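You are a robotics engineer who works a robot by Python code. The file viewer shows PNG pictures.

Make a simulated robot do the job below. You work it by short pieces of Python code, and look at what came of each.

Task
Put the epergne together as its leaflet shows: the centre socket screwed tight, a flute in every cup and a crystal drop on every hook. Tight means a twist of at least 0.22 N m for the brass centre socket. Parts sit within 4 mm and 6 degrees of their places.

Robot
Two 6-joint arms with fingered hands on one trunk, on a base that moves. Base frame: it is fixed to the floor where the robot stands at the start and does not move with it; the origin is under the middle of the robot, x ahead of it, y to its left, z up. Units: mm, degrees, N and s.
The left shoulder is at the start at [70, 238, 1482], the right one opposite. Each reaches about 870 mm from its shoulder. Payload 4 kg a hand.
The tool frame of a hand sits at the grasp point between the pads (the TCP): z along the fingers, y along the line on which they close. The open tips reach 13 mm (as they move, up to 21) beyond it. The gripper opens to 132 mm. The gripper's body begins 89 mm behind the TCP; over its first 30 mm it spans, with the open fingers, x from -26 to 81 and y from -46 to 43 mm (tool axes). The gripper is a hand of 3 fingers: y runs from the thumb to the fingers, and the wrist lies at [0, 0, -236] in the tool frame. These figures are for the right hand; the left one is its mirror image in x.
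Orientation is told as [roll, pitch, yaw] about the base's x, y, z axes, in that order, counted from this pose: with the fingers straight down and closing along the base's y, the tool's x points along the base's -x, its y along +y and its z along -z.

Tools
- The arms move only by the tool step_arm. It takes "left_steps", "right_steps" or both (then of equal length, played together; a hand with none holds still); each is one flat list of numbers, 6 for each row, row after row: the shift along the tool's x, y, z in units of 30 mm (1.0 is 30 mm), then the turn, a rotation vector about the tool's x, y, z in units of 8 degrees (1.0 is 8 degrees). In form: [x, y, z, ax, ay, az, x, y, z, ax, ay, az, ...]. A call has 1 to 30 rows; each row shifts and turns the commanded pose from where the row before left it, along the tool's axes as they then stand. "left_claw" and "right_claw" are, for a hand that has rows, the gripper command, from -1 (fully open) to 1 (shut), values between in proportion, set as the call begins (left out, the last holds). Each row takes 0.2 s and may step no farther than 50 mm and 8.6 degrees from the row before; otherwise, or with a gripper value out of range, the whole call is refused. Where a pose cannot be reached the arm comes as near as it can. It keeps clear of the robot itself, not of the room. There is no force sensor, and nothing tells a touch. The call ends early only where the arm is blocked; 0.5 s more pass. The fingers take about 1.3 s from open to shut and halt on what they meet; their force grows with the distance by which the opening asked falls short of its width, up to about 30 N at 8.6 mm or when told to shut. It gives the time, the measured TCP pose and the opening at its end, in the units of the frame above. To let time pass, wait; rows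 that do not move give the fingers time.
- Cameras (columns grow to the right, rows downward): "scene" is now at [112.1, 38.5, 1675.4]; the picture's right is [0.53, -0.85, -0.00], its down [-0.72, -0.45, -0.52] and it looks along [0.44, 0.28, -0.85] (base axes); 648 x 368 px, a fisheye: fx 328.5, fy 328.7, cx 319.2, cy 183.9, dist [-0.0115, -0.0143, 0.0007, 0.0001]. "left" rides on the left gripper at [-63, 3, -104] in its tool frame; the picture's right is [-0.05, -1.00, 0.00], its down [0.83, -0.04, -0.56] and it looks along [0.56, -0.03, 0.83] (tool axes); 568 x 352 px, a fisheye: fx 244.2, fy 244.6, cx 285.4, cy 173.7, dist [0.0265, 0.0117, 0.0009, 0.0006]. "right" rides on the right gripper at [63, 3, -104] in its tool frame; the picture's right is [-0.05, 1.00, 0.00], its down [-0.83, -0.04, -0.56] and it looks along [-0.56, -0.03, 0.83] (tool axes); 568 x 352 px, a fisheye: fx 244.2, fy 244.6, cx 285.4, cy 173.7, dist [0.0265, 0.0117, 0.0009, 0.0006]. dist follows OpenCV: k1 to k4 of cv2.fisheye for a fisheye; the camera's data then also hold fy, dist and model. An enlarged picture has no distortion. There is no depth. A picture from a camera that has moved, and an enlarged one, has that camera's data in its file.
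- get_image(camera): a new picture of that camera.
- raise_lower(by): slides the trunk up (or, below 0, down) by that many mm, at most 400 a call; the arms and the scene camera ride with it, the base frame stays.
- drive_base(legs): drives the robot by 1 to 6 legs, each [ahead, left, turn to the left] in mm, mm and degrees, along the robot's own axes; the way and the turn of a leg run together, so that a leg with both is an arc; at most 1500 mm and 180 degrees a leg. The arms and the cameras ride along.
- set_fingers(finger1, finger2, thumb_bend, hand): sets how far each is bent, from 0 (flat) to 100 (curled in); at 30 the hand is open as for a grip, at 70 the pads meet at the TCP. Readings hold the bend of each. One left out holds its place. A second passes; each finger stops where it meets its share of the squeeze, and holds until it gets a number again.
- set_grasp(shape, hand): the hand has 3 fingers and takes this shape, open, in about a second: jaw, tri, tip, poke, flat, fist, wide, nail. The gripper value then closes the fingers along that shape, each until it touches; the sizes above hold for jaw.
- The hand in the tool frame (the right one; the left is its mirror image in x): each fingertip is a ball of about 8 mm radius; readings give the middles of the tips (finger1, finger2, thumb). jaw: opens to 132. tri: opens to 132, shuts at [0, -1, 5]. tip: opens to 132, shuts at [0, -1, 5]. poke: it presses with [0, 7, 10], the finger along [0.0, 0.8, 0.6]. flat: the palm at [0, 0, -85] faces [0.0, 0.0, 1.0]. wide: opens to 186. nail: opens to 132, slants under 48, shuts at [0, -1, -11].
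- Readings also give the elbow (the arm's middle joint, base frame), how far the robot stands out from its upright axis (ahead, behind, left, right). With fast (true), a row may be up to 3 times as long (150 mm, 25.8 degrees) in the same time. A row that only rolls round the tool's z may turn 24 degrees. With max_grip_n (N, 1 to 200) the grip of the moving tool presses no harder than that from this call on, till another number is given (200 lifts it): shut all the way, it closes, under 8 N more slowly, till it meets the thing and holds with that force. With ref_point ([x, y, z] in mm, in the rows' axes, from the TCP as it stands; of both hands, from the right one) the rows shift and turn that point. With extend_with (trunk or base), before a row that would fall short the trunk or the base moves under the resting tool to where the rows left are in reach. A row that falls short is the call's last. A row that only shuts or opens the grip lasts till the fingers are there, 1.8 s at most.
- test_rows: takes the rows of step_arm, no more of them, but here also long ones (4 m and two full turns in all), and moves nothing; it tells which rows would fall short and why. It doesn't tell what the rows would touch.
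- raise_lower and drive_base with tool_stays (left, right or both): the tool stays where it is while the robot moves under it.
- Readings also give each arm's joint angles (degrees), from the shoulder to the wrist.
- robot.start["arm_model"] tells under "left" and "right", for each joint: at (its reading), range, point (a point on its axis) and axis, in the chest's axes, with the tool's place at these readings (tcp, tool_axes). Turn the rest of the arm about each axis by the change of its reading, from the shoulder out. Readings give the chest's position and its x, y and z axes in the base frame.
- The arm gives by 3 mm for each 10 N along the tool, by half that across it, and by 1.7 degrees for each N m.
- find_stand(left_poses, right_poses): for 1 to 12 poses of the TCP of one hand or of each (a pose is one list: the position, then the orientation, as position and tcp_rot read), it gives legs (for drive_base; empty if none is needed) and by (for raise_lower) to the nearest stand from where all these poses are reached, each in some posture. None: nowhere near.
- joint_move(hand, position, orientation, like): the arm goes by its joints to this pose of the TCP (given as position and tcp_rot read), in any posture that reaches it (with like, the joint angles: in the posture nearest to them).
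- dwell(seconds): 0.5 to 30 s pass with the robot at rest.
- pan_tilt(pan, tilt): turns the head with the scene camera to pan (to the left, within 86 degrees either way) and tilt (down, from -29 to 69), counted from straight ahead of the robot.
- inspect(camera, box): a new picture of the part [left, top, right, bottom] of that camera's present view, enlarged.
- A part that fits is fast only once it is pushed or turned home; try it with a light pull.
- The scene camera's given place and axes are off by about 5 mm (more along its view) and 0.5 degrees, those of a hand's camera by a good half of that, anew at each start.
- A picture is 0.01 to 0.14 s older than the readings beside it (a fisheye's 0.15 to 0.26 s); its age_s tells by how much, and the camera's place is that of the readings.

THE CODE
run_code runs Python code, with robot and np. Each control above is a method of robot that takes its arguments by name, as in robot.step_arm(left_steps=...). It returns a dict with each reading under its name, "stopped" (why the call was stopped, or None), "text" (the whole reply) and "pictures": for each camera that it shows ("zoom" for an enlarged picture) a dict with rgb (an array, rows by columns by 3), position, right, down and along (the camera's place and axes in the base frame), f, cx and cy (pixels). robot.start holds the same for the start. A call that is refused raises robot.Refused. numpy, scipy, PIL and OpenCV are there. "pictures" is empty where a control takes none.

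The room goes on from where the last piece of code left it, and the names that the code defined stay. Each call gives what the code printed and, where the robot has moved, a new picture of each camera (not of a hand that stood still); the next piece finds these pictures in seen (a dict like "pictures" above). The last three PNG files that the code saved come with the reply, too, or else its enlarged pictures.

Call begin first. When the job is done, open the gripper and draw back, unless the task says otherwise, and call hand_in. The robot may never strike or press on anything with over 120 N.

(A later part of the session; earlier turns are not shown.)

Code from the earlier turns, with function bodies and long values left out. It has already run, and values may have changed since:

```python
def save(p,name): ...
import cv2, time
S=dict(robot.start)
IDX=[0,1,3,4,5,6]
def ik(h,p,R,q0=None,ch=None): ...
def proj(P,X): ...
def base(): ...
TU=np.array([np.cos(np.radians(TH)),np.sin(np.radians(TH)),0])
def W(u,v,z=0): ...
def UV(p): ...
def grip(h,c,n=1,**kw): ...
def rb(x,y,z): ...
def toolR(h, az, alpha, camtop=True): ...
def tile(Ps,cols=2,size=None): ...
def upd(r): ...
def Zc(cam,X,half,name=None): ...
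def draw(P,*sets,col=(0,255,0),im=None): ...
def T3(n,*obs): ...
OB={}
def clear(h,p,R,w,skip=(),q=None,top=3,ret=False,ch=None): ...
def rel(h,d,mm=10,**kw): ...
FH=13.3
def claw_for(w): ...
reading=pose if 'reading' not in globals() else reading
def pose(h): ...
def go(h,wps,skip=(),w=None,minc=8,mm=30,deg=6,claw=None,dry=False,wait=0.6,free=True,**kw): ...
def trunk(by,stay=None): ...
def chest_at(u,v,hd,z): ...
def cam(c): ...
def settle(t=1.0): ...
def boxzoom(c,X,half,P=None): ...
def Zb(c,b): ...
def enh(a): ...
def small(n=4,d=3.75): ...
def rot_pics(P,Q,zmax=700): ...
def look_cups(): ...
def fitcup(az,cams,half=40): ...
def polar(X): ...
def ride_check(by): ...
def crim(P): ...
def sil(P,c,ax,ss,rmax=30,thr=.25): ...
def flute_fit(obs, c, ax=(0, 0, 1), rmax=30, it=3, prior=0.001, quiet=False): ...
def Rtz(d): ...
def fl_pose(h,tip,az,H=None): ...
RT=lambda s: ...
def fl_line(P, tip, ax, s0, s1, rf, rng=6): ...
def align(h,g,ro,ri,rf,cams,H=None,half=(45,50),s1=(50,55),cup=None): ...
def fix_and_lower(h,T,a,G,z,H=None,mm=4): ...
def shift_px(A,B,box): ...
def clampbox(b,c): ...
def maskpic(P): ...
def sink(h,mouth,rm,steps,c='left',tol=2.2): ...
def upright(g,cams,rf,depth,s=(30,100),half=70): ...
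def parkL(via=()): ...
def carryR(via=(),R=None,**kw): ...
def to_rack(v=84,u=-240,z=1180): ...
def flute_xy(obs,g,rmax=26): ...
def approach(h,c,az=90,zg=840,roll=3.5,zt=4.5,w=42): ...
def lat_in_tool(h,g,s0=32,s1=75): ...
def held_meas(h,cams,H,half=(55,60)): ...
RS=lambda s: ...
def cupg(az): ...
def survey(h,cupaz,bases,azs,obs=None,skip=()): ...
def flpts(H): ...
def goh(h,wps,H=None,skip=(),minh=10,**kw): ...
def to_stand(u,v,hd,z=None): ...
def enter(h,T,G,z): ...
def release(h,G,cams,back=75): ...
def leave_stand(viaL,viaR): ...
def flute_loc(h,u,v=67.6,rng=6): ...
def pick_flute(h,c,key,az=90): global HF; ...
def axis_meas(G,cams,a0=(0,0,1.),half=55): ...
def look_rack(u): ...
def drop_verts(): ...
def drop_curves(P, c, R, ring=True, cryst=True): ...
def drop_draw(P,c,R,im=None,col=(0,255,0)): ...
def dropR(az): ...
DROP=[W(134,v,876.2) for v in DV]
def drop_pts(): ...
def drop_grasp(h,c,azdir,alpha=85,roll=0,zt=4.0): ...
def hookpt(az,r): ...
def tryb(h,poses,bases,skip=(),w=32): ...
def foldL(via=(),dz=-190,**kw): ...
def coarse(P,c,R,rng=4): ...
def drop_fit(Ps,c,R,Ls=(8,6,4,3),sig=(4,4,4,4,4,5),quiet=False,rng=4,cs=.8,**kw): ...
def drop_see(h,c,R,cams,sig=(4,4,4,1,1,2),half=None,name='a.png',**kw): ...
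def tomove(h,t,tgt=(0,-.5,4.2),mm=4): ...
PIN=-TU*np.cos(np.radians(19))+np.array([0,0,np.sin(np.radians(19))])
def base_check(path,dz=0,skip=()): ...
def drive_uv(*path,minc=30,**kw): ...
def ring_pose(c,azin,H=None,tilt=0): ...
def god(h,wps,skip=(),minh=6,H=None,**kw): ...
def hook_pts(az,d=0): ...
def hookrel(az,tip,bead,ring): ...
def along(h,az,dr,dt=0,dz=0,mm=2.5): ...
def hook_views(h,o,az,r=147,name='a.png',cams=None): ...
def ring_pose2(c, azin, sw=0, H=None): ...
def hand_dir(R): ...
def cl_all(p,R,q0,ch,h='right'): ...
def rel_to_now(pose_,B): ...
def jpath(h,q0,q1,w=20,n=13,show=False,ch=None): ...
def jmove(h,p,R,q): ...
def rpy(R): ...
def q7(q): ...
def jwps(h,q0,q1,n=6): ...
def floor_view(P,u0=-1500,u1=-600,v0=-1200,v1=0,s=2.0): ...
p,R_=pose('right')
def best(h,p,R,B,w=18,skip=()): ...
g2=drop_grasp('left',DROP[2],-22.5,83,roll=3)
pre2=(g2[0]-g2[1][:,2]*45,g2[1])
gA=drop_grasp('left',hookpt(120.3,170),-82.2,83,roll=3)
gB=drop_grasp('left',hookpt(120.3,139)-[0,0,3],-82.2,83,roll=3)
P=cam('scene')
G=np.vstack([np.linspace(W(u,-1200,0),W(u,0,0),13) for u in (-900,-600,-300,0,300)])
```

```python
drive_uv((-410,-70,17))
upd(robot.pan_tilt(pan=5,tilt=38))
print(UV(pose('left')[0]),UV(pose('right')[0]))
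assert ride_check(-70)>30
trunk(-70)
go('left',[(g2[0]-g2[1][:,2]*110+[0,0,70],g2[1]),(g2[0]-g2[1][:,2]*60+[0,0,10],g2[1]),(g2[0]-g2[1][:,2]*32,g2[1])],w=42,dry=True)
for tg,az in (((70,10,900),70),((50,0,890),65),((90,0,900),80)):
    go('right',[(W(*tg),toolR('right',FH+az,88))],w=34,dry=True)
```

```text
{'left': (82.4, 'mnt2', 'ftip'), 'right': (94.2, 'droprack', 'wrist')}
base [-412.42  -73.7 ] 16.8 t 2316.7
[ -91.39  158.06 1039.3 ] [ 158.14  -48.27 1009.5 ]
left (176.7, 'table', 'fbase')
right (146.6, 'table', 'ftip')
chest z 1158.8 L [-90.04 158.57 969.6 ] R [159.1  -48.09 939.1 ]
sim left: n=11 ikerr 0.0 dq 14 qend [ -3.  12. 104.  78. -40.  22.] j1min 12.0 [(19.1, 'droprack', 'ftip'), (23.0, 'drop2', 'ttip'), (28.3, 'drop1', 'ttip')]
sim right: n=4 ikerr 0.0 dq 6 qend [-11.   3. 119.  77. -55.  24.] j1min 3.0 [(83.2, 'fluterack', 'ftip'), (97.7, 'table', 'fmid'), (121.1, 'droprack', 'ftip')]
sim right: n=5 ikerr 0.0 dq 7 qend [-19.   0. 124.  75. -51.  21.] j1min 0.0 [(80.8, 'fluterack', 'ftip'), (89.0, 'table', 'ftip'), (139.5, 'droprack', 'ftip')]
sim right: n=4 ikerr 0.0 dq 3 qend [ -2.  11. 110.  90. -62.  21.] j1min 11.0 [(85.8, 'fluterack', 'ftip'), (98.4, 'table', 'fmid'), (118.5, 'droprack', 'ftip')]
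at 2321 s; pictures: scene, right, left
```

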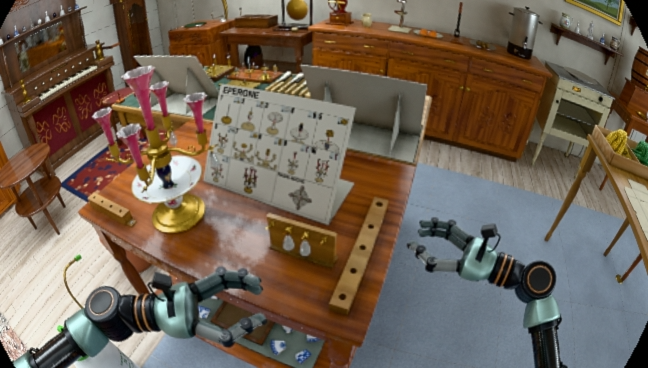

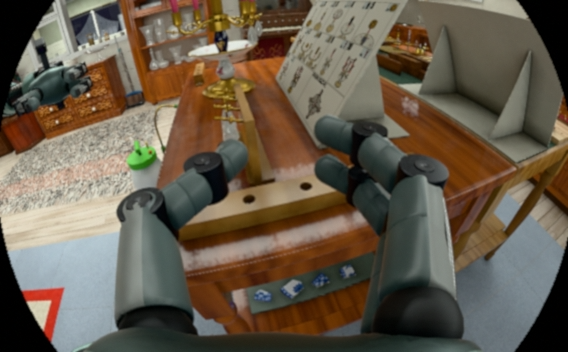

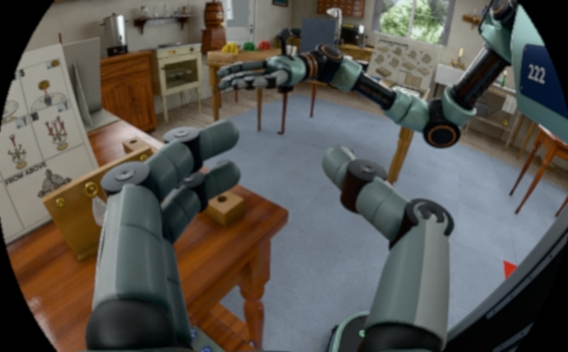

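```python
go('right',[(W(30,20,880),toolR('right',FH+60,88))],w=34)
grip('left',claw_for(28),n=3)
go('left',[(g2[0]-g2[1][:,2]*110+[0,0,70],g2[1]),(g2[0]-g2[1][:,2]*60+[0,0,10],g2[1]),(g2[0]-g2[1][:,2]*30,g2[1])],w=28,mm=15,deg=4)
settle(.5)
c,R,t,_=drop_see('left',DROP[2],dropR(0),['left','right','scene'],sig=(4,4,4,1,1,2))
```

```text
sim right: n=6 ikerr 0.0 dq 9 qend [-25. -14. 126.  67. -53.  14.] j1min -14.0 [(62.8, 'fluterack', 'ftip'), (77.2, 'table', 'fmid'), (131.3, 'droprack', 'ftip')]
Traceback (most recent call last):
  File "code410", line 1, in <module>
    go('right',[(W(30,20,880),toolR('right',FH+60,88))],w=34)
    ~~^^^^^^^^^^^^^^^^^^^^^^^^^^^^^^^^^^^^^^^^^^^^^^^^^^^^^^^
  File "code57", line 27, in go
    rows=rows_from(ps,*pose(h)); tested(h,rows); r=step(h,rows,claw,**kw)
                                 ~~~~~~^^^^^^^^
  File "code21", line 11, in tested
    if 'fall short' in t: raise RuntimeError('NOT MOVED: '+t[:500])
                          ^^^^^^^^^^^^^^^^^^^^^^^^^^^^^^^^^^^^^^^^^
RuntimeError: NOT MOVED: right hand would fall short: row 6 (row 6: the arm would meet the robot's body; short by 12.0 mm and 1.0 degrees; the last pose is in reach with the trunk moved by 100.0 mm; with extend_with the robot looks for a place from which the rows are in reach)
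right fingertips at the last pose, as now bent (base frame): [[470.0, -89.0, 892.0], [470.0, -90.0, 868.0], [421.0, -76.0, 880.0]]
at 2321 s; pictures: scene
```

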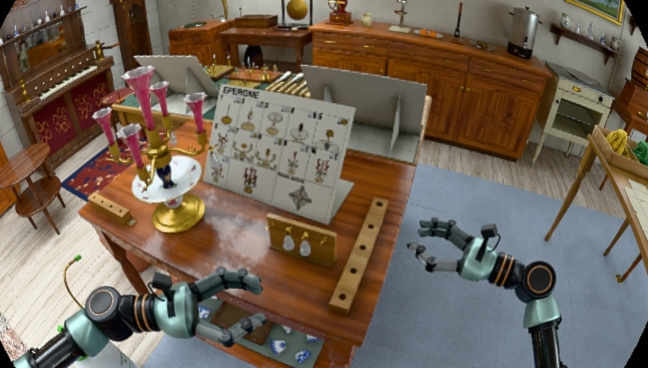

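```python
go('right',[(W(40,-10,885),toolR('right',FH+64,88))],w=34)
grip('left',claw_for(28),n=3)
go('left',[(g2[0]-g2[1][:,2]*110+[0,0,70],g2[1]),(g2[0]-g2[1][:,2]*60+[0,0,10],g2[1]),(g2[0]-g2[1][:,2]*30,g2[1])],w=28,mm=15,deg=4)
settle(.5)
c,R,t,_=drop_see('left',DROP[2],dropR(0),['left','right','scene'],sig=(4,4,4,1,1,2))
```

```text
sim right: n=5 ikerr 0.0 dq 7 qend [-22.   1. 125.  77. -49.  19.] j1min 1.0 [(83.2, 'fluterack', 'ttip'), (85.4, 'table', 'ftip'), (149.0, 'droprack', 'ftip')]
right at [ 39.79  -8.58 886.9 ] err [-0.5  1.3  1.9] 0.4 w 32.5
left width 28.0 bend [62.0, 61.0, 61.0] tips [[-11.6, 22.0, 4.9], [12.0, 21.4, 6.8], [-0.4, -22.8, 4.1]]
sim left: n=20 ikerr 0.0 dq 7 qend [ -3.  11. 103.  77. -40.  22.] j1min 11.0 [(17.1, 'drop2', 'ttip'), (21.0, 'droprack', 'ftip'), (28.2, 'drop1', 'ttip')]
left at [102.41 229.8  842.8 ] err [-0.4 -0.8  1.1] 0.3 w 27.7
ring [133.5 216.3 877.8] az -0.4 tilt u,v [ 0.3 -0.1] inl 482 / 535 cam shifts [1.2 0.9 0.8]
grip point in tool [-0.6  0.6 32.5]
at 2330 s; pictures: scene, right, left, a.png
```

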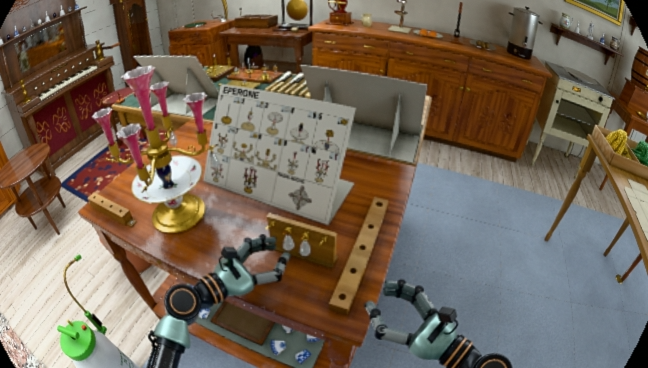

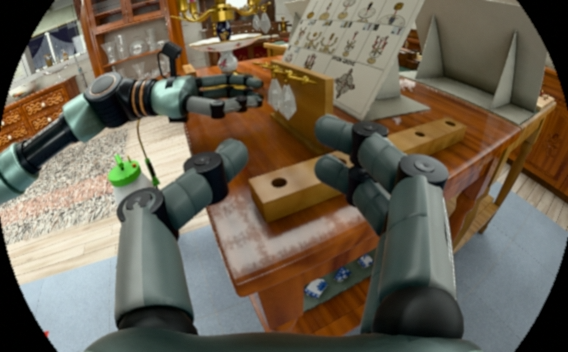

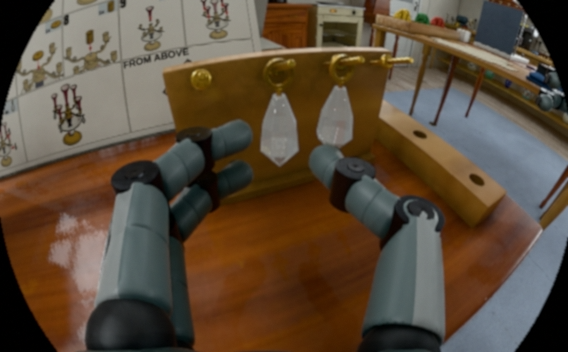

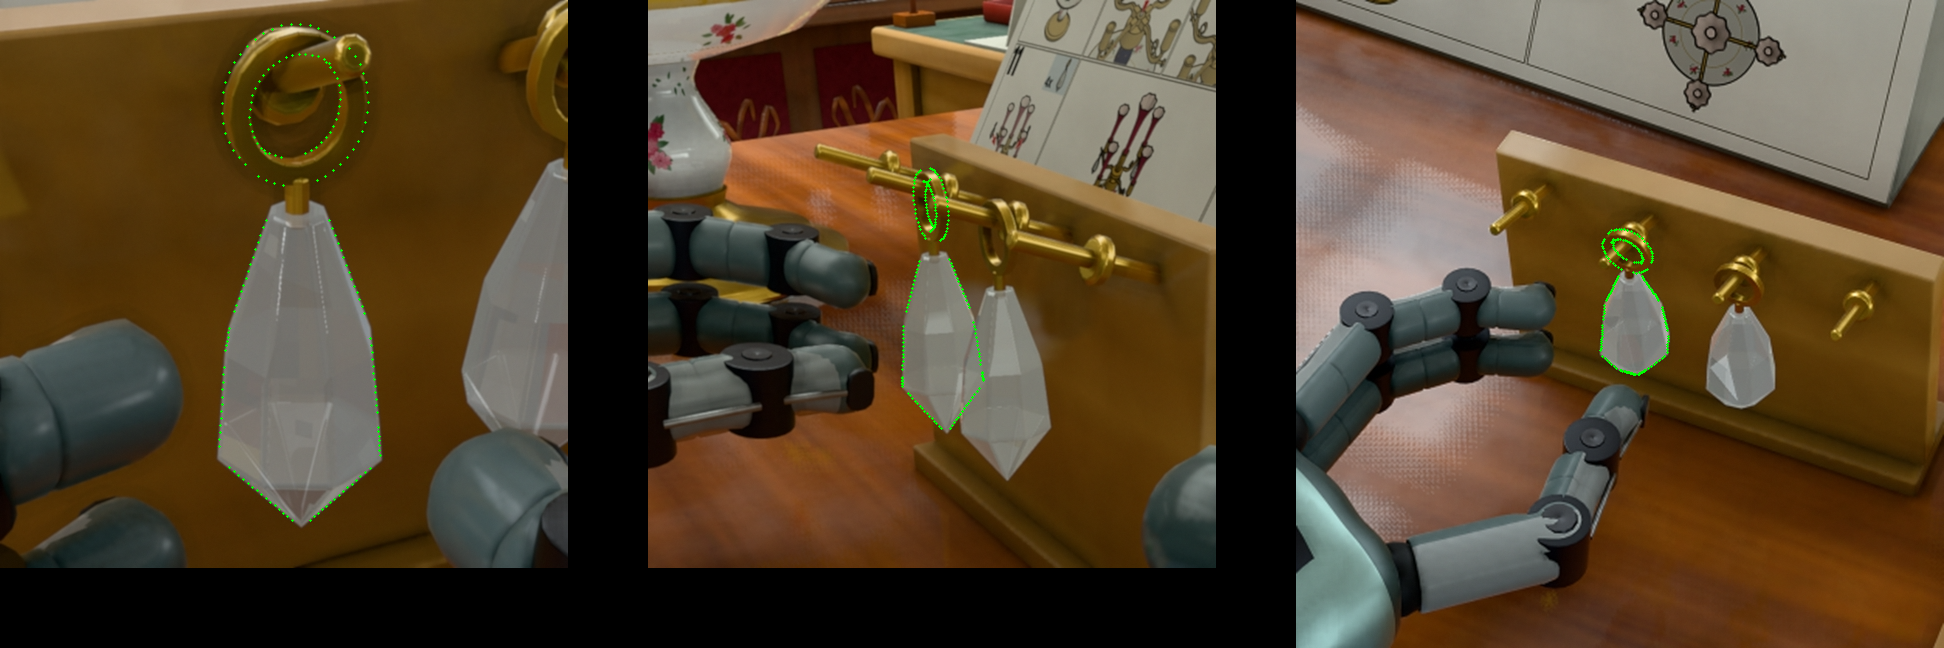

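```python
tomove('left',t,(-.2,-.3,17))
c,R,t,_=drop_see('left',c,R,['left','right','scene'],sig=(3,3,3,1,1,2),name='b.png')
tomove('left',t,(-.2,-.3,5.2),mm=3)
c,R,t,_=drop_see('left',c,R,['left','right','scene'],sig=(2,2,2,1,1,2))
```

```text
ring [133.6 217.1 877.6] az 0.5 tilt u,v [ 0.2 -0.1] inl 455 / 526 cam shifts [1.5 1.  0.7]
grip point in tool [-1.1 -1.8 17.1]
ring [133.7 217.1 877.5] az 0.9 tilt u,v [ 0.2 -0.2] inl 454 / 531 cam shifts [1.4 0.9 0.7]
grip point in tool [ 0.3 -0.1  5. ]
at 2334 s; pictures: scene, left, b.png, a.png
```

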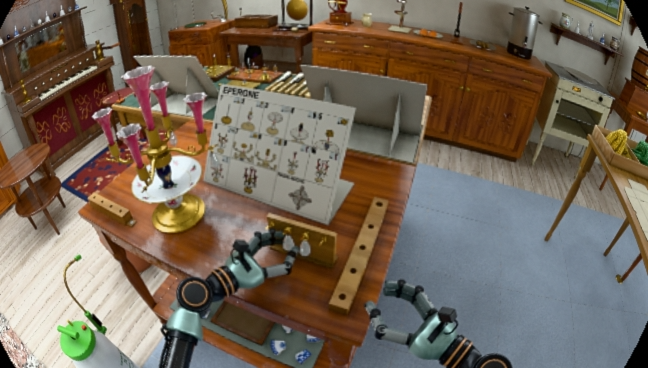

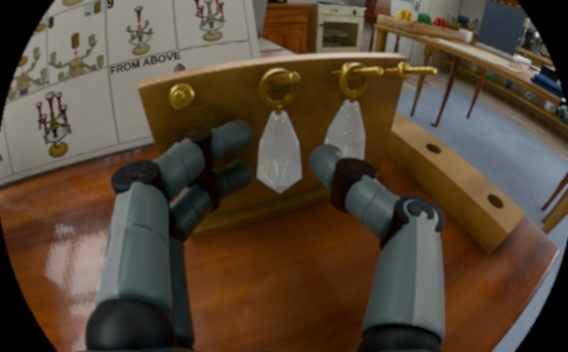

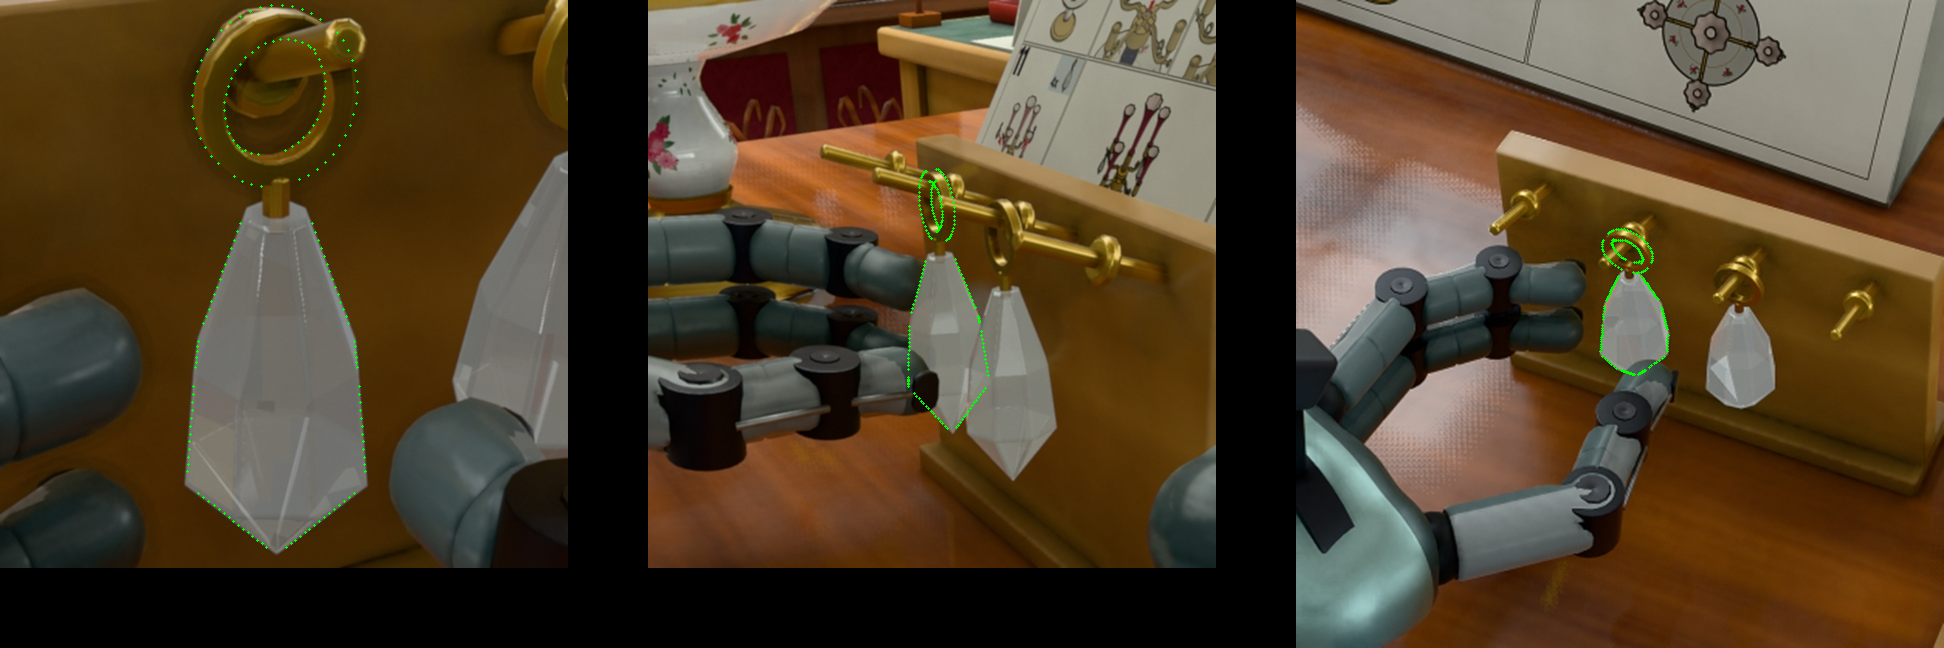

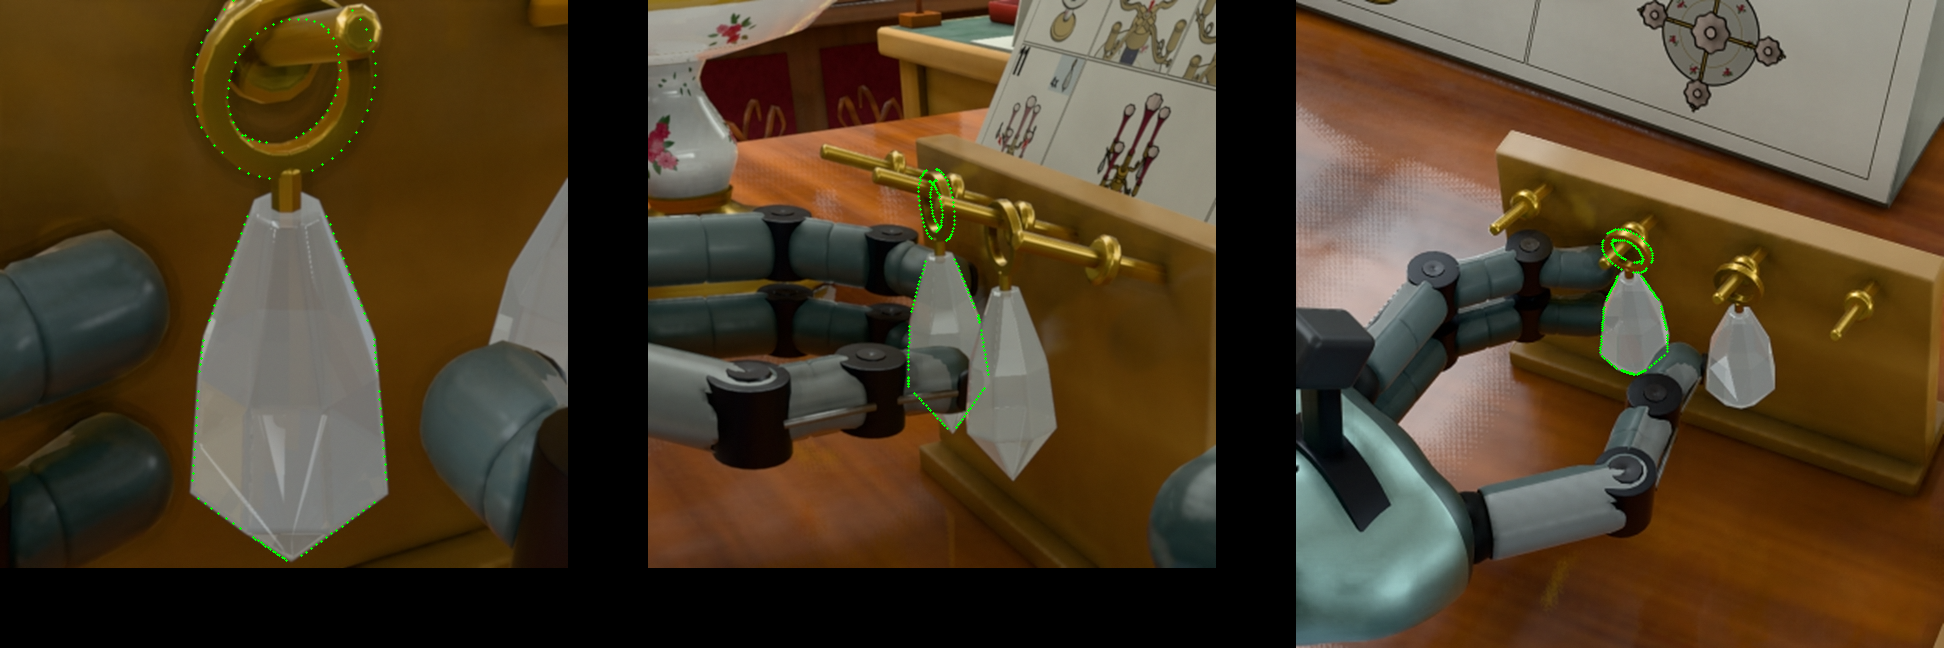

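```python
tomove('left',t,(-.2,-.1,4.6),mm=3)
grip('left',claw_for(12),n=8,max_grip_n=6)
rel('left',[0,0,3.5]+PIN*1.5,mm=2); settle(.6)
c,R,t,HD=drop_see('left',c+[0,0,3.5]+PIN*1.5,R,['left','right','scene'],sig=(4,4,4,5,5,5)); print(HD)
```

```text
left width 16.6 bend [66.0, 65.0, 65.0] tips [[-11.8, 15.7, 4.6], [11.7, 17.5, 4.9], [0.1, -18.5, 3.9]]
ring [133.3 216.9 880.4] az -1.1 tilt u,v [2.1 0.7] inl 443 / 523 cam shifts [1.  0.5 0.6]
grip point in tool [ 0.9 -0.8  4.9]
[array([-37.49,   2.17,   1.23]), array([[-0.06,  0.1 , -0.99],
       [ 0.37,  0.93,  0.08],
       [ 0.93, -0.36, -0.09]])]
at 2339 s; pictures: scene, left, a.png
```

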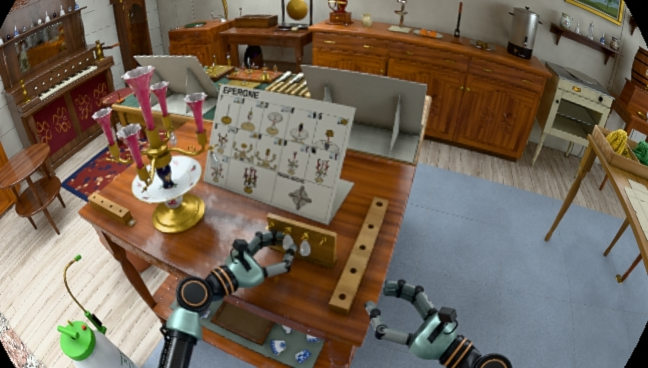

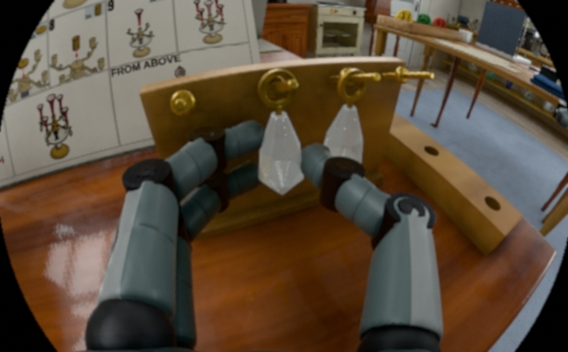

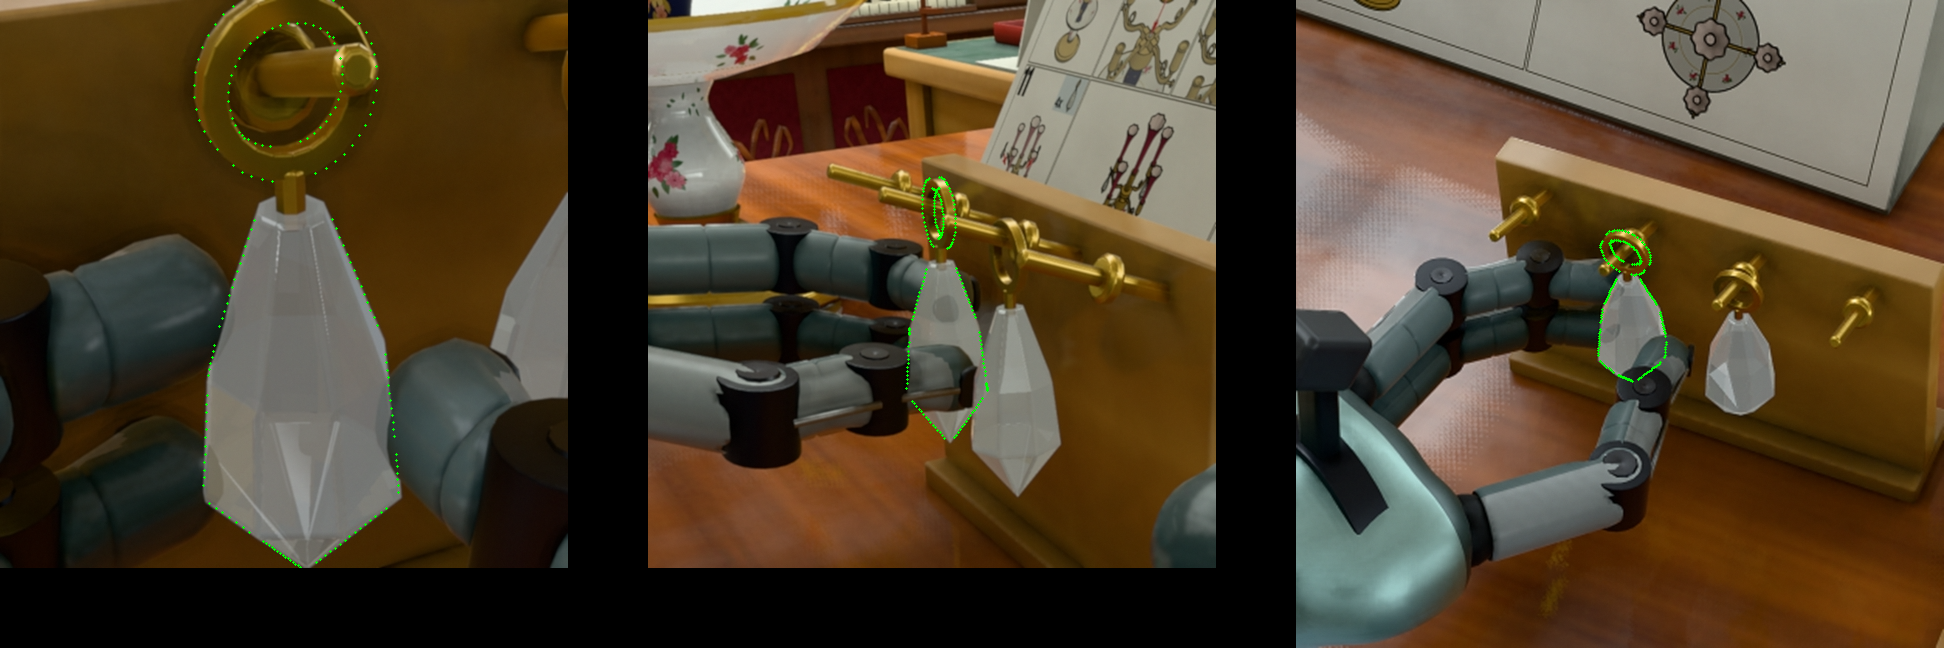

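```python
rel('left',[0,0,.7]+PIN*34,mm=3); settle(.6)
del OB['drop2']
p,R_=pose('left'); c,R,t,HD=drop_see('left',p+R_@HD[0],R_@HD[1],['left','right','scene'],sig=(3,3,3,3,3,3)); print(HD,S['left_width'])
B12=(-370,390,12,1160)
pA=ring_pose(hookpt(120.3,170),300.3); pB=ring_pose(hookpt(120.3,139.5)-[0,0,3],300.3); print(hand_dir(pA[1]))
for B in [B12,(-390,380,12,1160),(-370,370,10,1160)]: print(B,best('left',*pA,B),best('left',*pB,B))
```

```text
ring [101.  217.5 891.9] az -0.9 tilt u,v [2.2 0.8] inl 456 / 517 cam shifts [1.1 0.8 0.5]
grip point in tool [ 1.  -0.8  4.9]
[array([-37.46,   2.23,   1.28]), array([[-0.06,  0.11, -0.99],
       [ 0.37,  0.93,  0.08],
       [ 0.93, -0.36, -0.09]])] 16.6
(np.float64(-81.1), np.float64(84.7))
(-370, 390, 12, 1160) (array([  23.,   35.,   78.,  120., -101.,    8.]), np.float64(0.0), (16.8, 'mnt1', 'ftip')) (array([  24.,   30.,   78.,  115., -100.,    8.]), np.float64(0.0), (19.9, 'mnt1', 'ftip'))
(-390, 380, 12, 1160) (array([  29.,   33.,   71.,  116., -104.,    7.]), np.float64(0.0), (16.8, 'mnt1', 'ftip')) (array([  29.,   28.,   71.,  112., -103.,    6.]), np.float64(0.0), (19.9, 'mnt1', 'ftip'))
(-370, 370, 10, 1160) (array([  22.,   40.,   76.,  124., -101.,    5.]), np.float64(0.0), (16.8, 'mnt1', 'ftip')) (array([  23.,   35.,   76.,  119., -100.,    6.]), np.float64(0.0), (19.9, 'mnt1', 'ftip'))
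at 2342 s; pictures: scene, left, a.png
```

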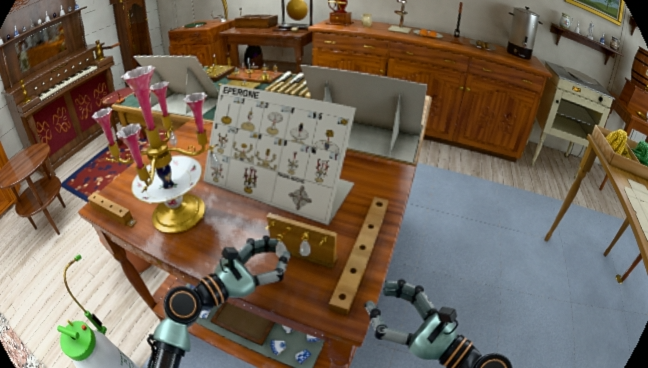

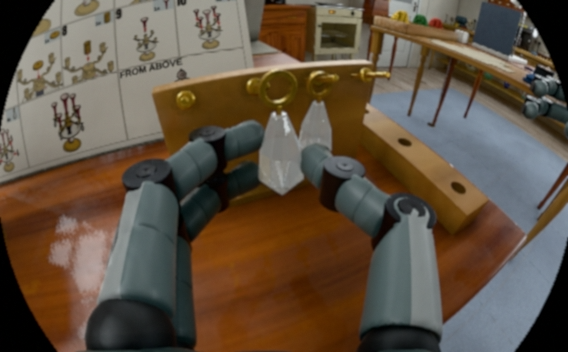

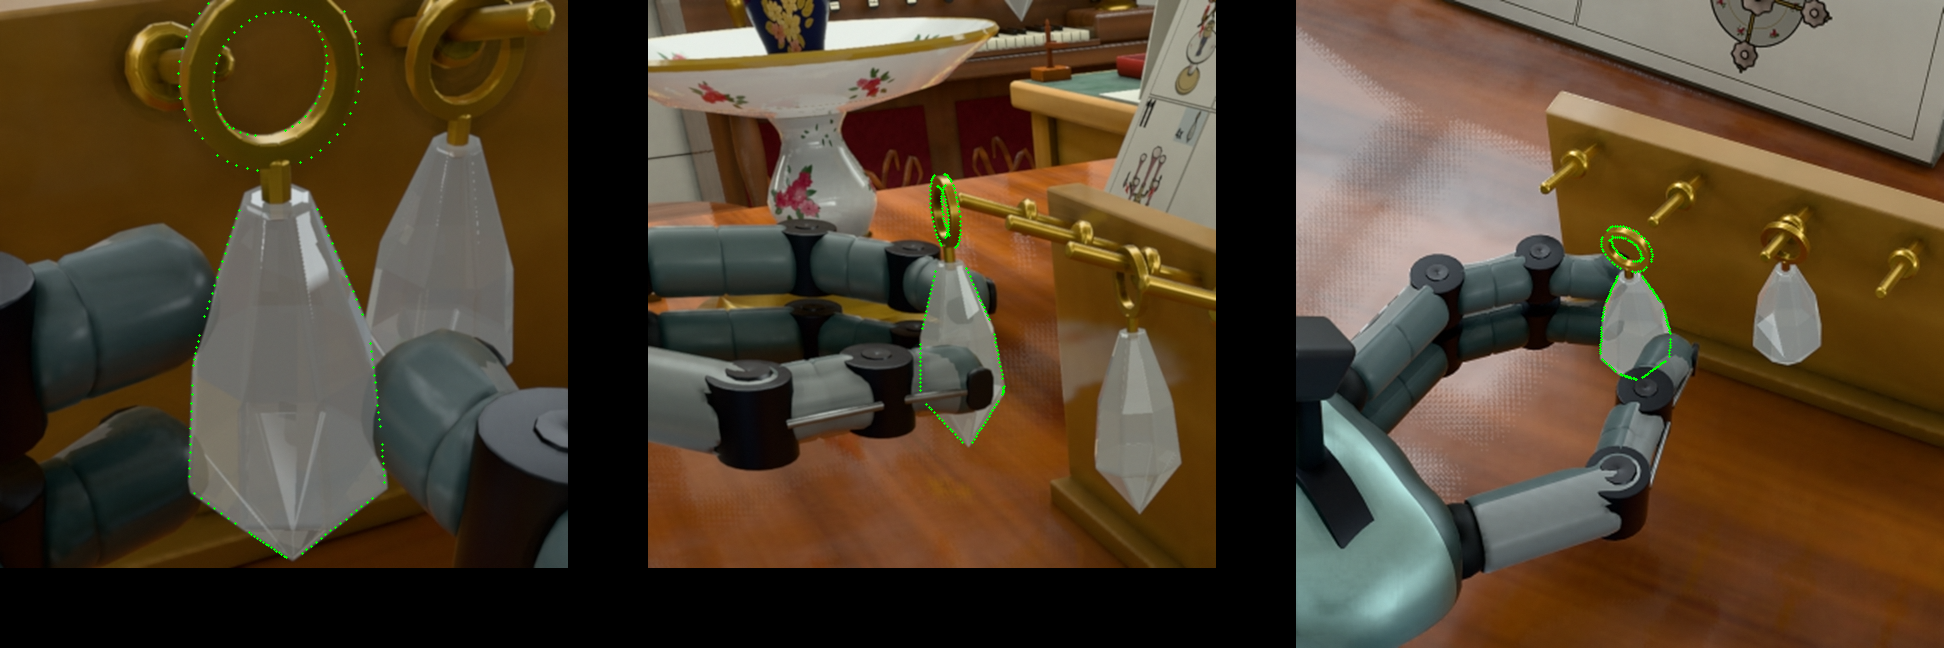

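```python
p,R_=pose('left'); hd=base()[2]
Rc=ring_pose(p,(hd-FH)-72+21.4)[1]; print(hand_dir(Rc))
god('left',[(p-TU*25+[0,0,15],None),(p-TU*70+[0,0,70],None),(rb(385,135,S['chest position'][2]-190),Rc)])
go('right',[(rb(470,-190,S['chest position'][2]-170),toolR('right',hd+60,88))],w=34)
print(S['left_joint angles'],S['right_joint angles'])
drive_uv((-440,150,14),(-440,390,12))
print(UV(pose('left')[0]),UV(pose('right')[0]))
```

```text
(np.float64(-55.2), np.float64(84.7))
held clearance [(20.6, 'droprack'), (35.6, 'drop1'), (54.0, 'table')]
sim left: n=15 ikerr 0.0 dq 9 qend [-22.  62. 130. 136. -37.   3.] j1min 10.0 [(21.4, 'droprack', 'ftip'), (43.8, 'drop1', 'ttip'), (57.6, 'table', 'bracket')]
left at [-84.15 166.94 967.8 ] err [-1.3 -0.2 -1.2] 0.3 w 16.6
sim right: n=6 ikerr 0.0 dq 16 qend [-14.  60. 122. 138. -33.   9.] j1min 2.0 [(106.7, 'fluterack', 'ttip'), (107.1, 'table', 'ftip'), (166.2, 'droprack', 'ftip')]
right at [  92.9  -121.22  991.2 ] err [ 0.8 -1.3  1.2] 0.2 w 32.5
[-22.7, 62.6, 0.0, 130.9, 137.1, -36.9, 1.5] [-15.0, 62.5, 0.0, 122.0, 144.0, -32.1, 4.8]
{'left': (76.2, 'mnt2', 'fbase'), 'right': (83.2, 'droprack', 'fbase')}
base [-440.2   387.77] 12.0 t 2354.0
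[-92.39 603.75 969.  ] [ 60.05 302.7  991.2 ]
at 2354 s; pictures: scene, right, left
```

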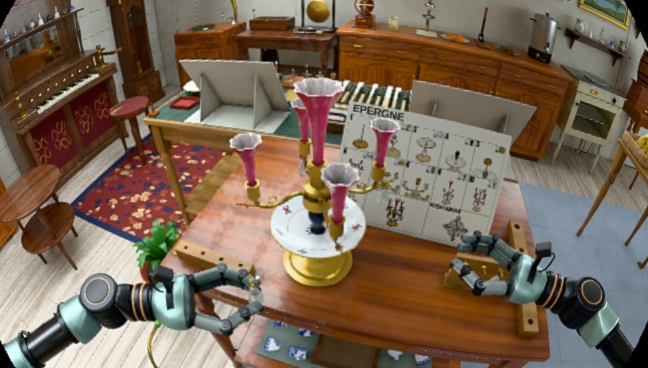

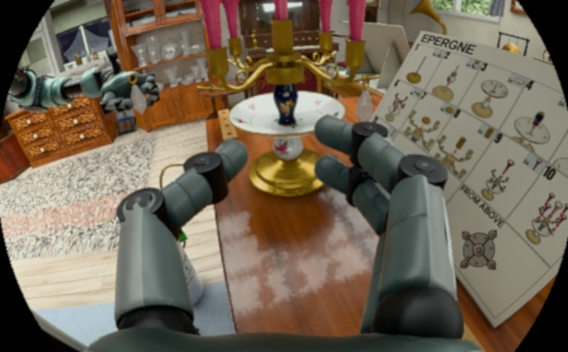

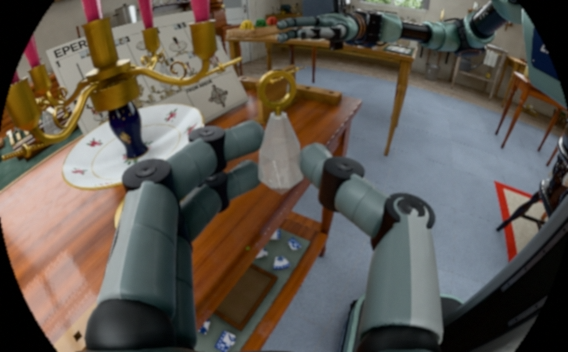

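```python
god('left',[ring_pose(W(-60,700,1010),-48),ring_pose(W(-20,770,1010),-55)])
drive_uv((-385,390,12))
upd(robot.pan_tilt(pan=10,tilt=35)); settle(.5)
p,R_=pose('left'); c,R,t,HD=drop_see('left',p+R_@HD[0],R_@HD[1],['left','scene'],sig=(3,3,3,3,3,3),name='b.png'); print(HD,S['left_width'])
pA0=ring_pose(hookpt(120.3,200),300.3); pA=ring_pose(hookpt(120.3,169),300.3)
god('left',[pA0,pA],mm=10,minh=4)
settle(.5)
hk=hookpt(120.3,152); Zs=[Zc('left',hk,40),Zc('scene',hk,30)]; save(tile(Zs,2),'a.png')
rg=reading('left'); cr=rg[0]+rg[1]@HD[0]
for Z in Zs: print(proj(Z,np.array([hookpt(120.3,155),hookpt(120.3,134.5),cr])).round(0))
```

```text
held clearance [(95.7, 'mnt1'), (125.7, 'fl120'), (130.7, 'armrack')]
sim left: n=11 ikerr 0.0 dq 6 qend [ 20.  44.  79. 128. -97.   7.] j1min 44.0 [(84.1, 'mnt1', 'ftip'), (114.0, 'fl120', 'ftip'), (125.2, 'armrack', 'fbase')]
left at [-18.52 774.95 971.8 ] err [ 1.8  0.6 -1. ] 0.3 w 16.2
{'left': (55.2, 'mnt1', 'ftip'), 'right': (77.8, 'droprack', 'flange')}
base [-383.23  395.78] 12.0 t 2360.0
ring [  38.2  772.9 1008.6] az -55.1 tilt u,v [0.2 0.5] inl 265 / 307 cam shifts [1.  1.1]
grip point in tool [ 1.2 -0.6  5. ]
[array([-37.13,   2.62,   1.08]), array([[-0.06,  0.11, -0.99],
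       [ 0.37,  0.93,  0.08],
       [ 0.93, -0.36, -0.1 ]])] 16.2
held clearance [(10.5, 'mnt1'), (42.5, 'fl120'), (69.0, 'dish')]
sim left: n=7 ikerr 0.0 dq 3 qend [  26.   33.   76.  117. -102.    8.] j1min 33.0 [(16.4, 'mnt1', 'ftip'), (42.5, 'fl120', 'ftip'), (65.7, 'dish', 'ftip')]
left at [ 65.46 725.5  958.3 ] err [ 0.8 -0.6  1.3] 0.2 w 16.3
[[303. 307.]
 [235. 306.]
 [356. 284.]]
[[319. 314.]
 [412. 326.]
 [258. 301.]]
at 2365 s; pictures: scene, right, left, b.png, a.png
```

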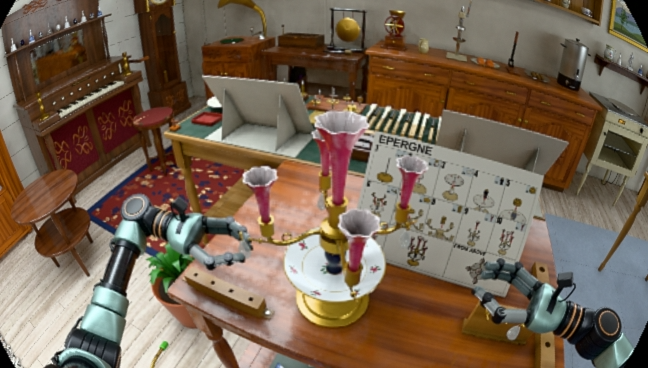

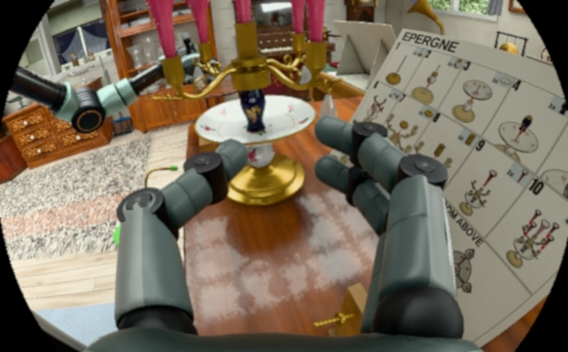

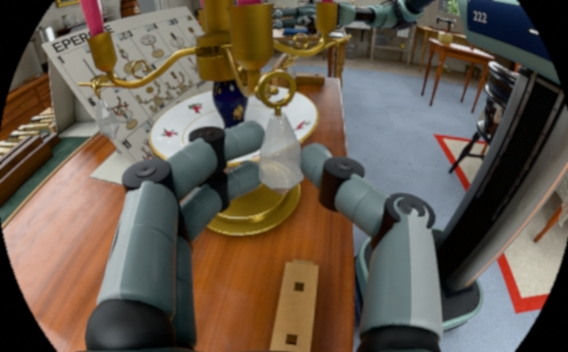

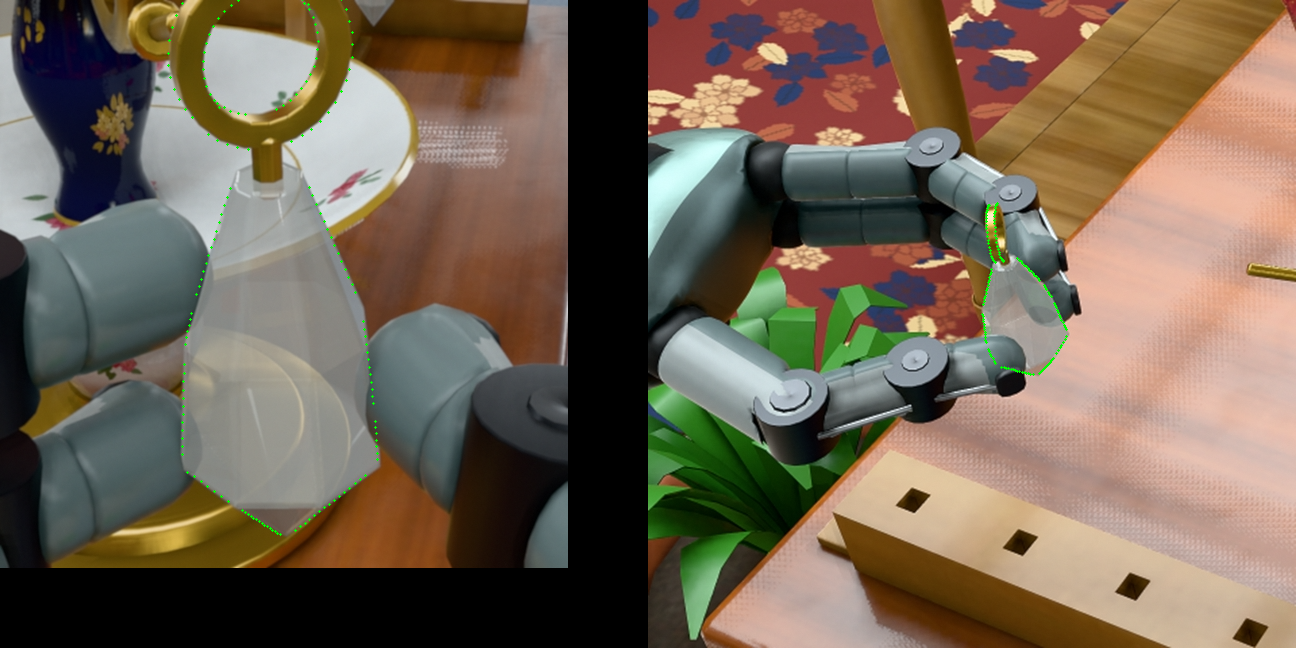

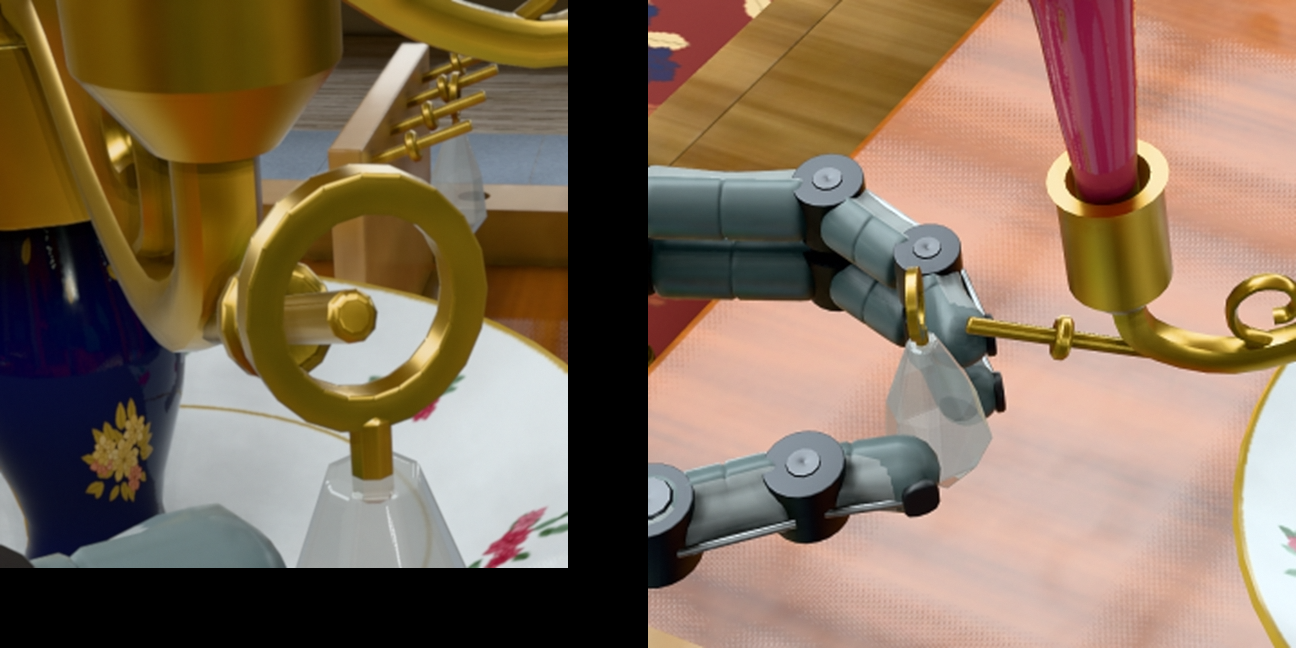

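```python
tip=T3('tip',(Zs[0],352,316),(Zs[1],968-648,325))
bead=T3('bead',(Zs[0],274,318),(Zs[1],1062-648,337))
ring=T3('ring',(Zs[0],363,297),(Zs[1],915-648,305))
dr,dt,dz=hookrel(120.3,tip,bead,ring)
assert abs(dt)<5 and abs(dz)<5
along('left',120.3,4-dr,-dt,-dz-.3)
hk=hookpt(120.3,148); Zs=[Zc('left',hk,40),Zc('scene',hk,30)]; save(tile(Zs,2),'a.png'); print(S['left_width'])
```

```text
tip [ 69.3  707.56 988.37] [0.6, 0.6]
bead [ 80.03 689.99 981.28] [0.6, 0.6]
ring [ 65.98 718.68 993.79] [0.4, 0.4]
hook slope 19.0 az 121.4 len 21.8
ring-tip: radial 11.3 tangential -2.7 above the axis 1.7 | ring-bead radial 31.9
16.3
at 2366 s; pictures: scene, left, a.png
```

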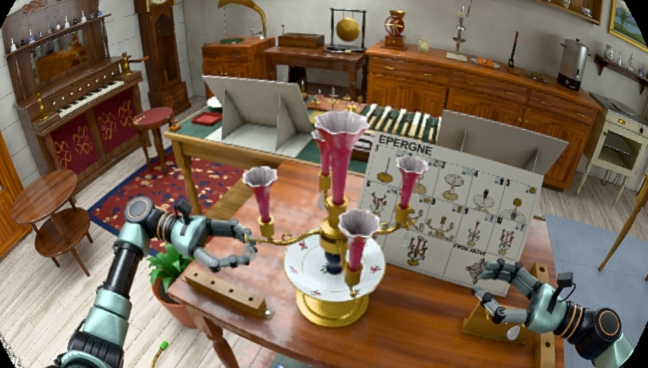

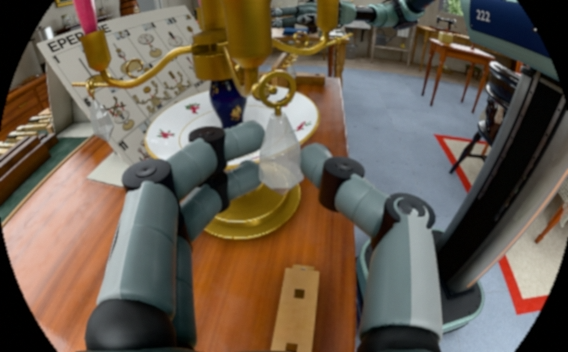

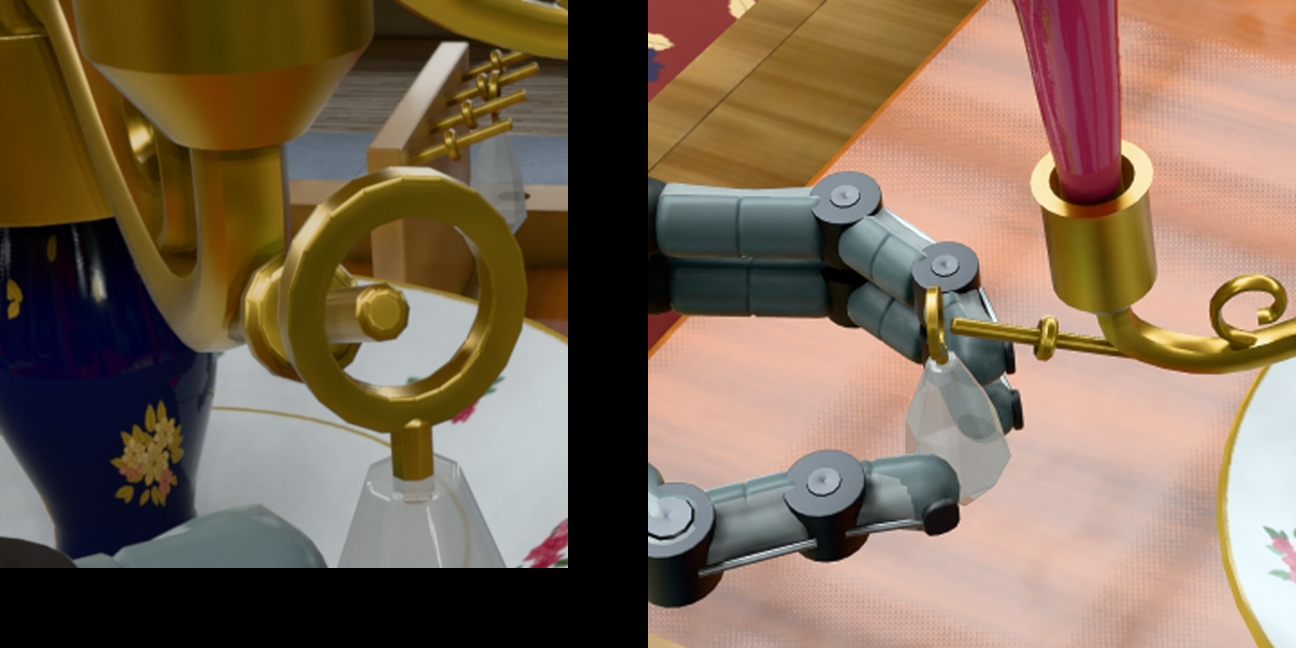

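```python
tip=T3('tip',(Zs[0],383,311),(Zs[1],952-648,326))
bead=T3('bead',(Zs[0],302,315),(Zs[1],1046-648,338))
ring=T3('ring',(Zs[0],404,299),(Zs[1],936-648,324))
dr,dt,dz=hookrel(120.3,tip,bead,ring)
assert abs(dt)<2.5 and abs(dz)<2.5
along('left',120.3,-12,-dt,-dz-.5,mm=2)
hk=hookpt(120.3,144); Zs=[Zc('left',hk,40),Zc('scene',hk,30)]; save(tile(Zs,2),'a.png'); print(S['left_width'])
```

```text
tip [ 68.93 707.33 988.57] [0.6, 0.6]
bead [ 79.66 689.78 981.45] [0.6, 0.6]
ring [ 66.77 709.91 990.34] [0.5, 0.5]
hook slope 19.1 az 121.4 len 21.8
ring-tip: radial 3.3 tangential 0.6 above the axis 0.7 | ring-bead radial 23.9
16.3
at 2369 s; pictures: scene, left, a.png
```

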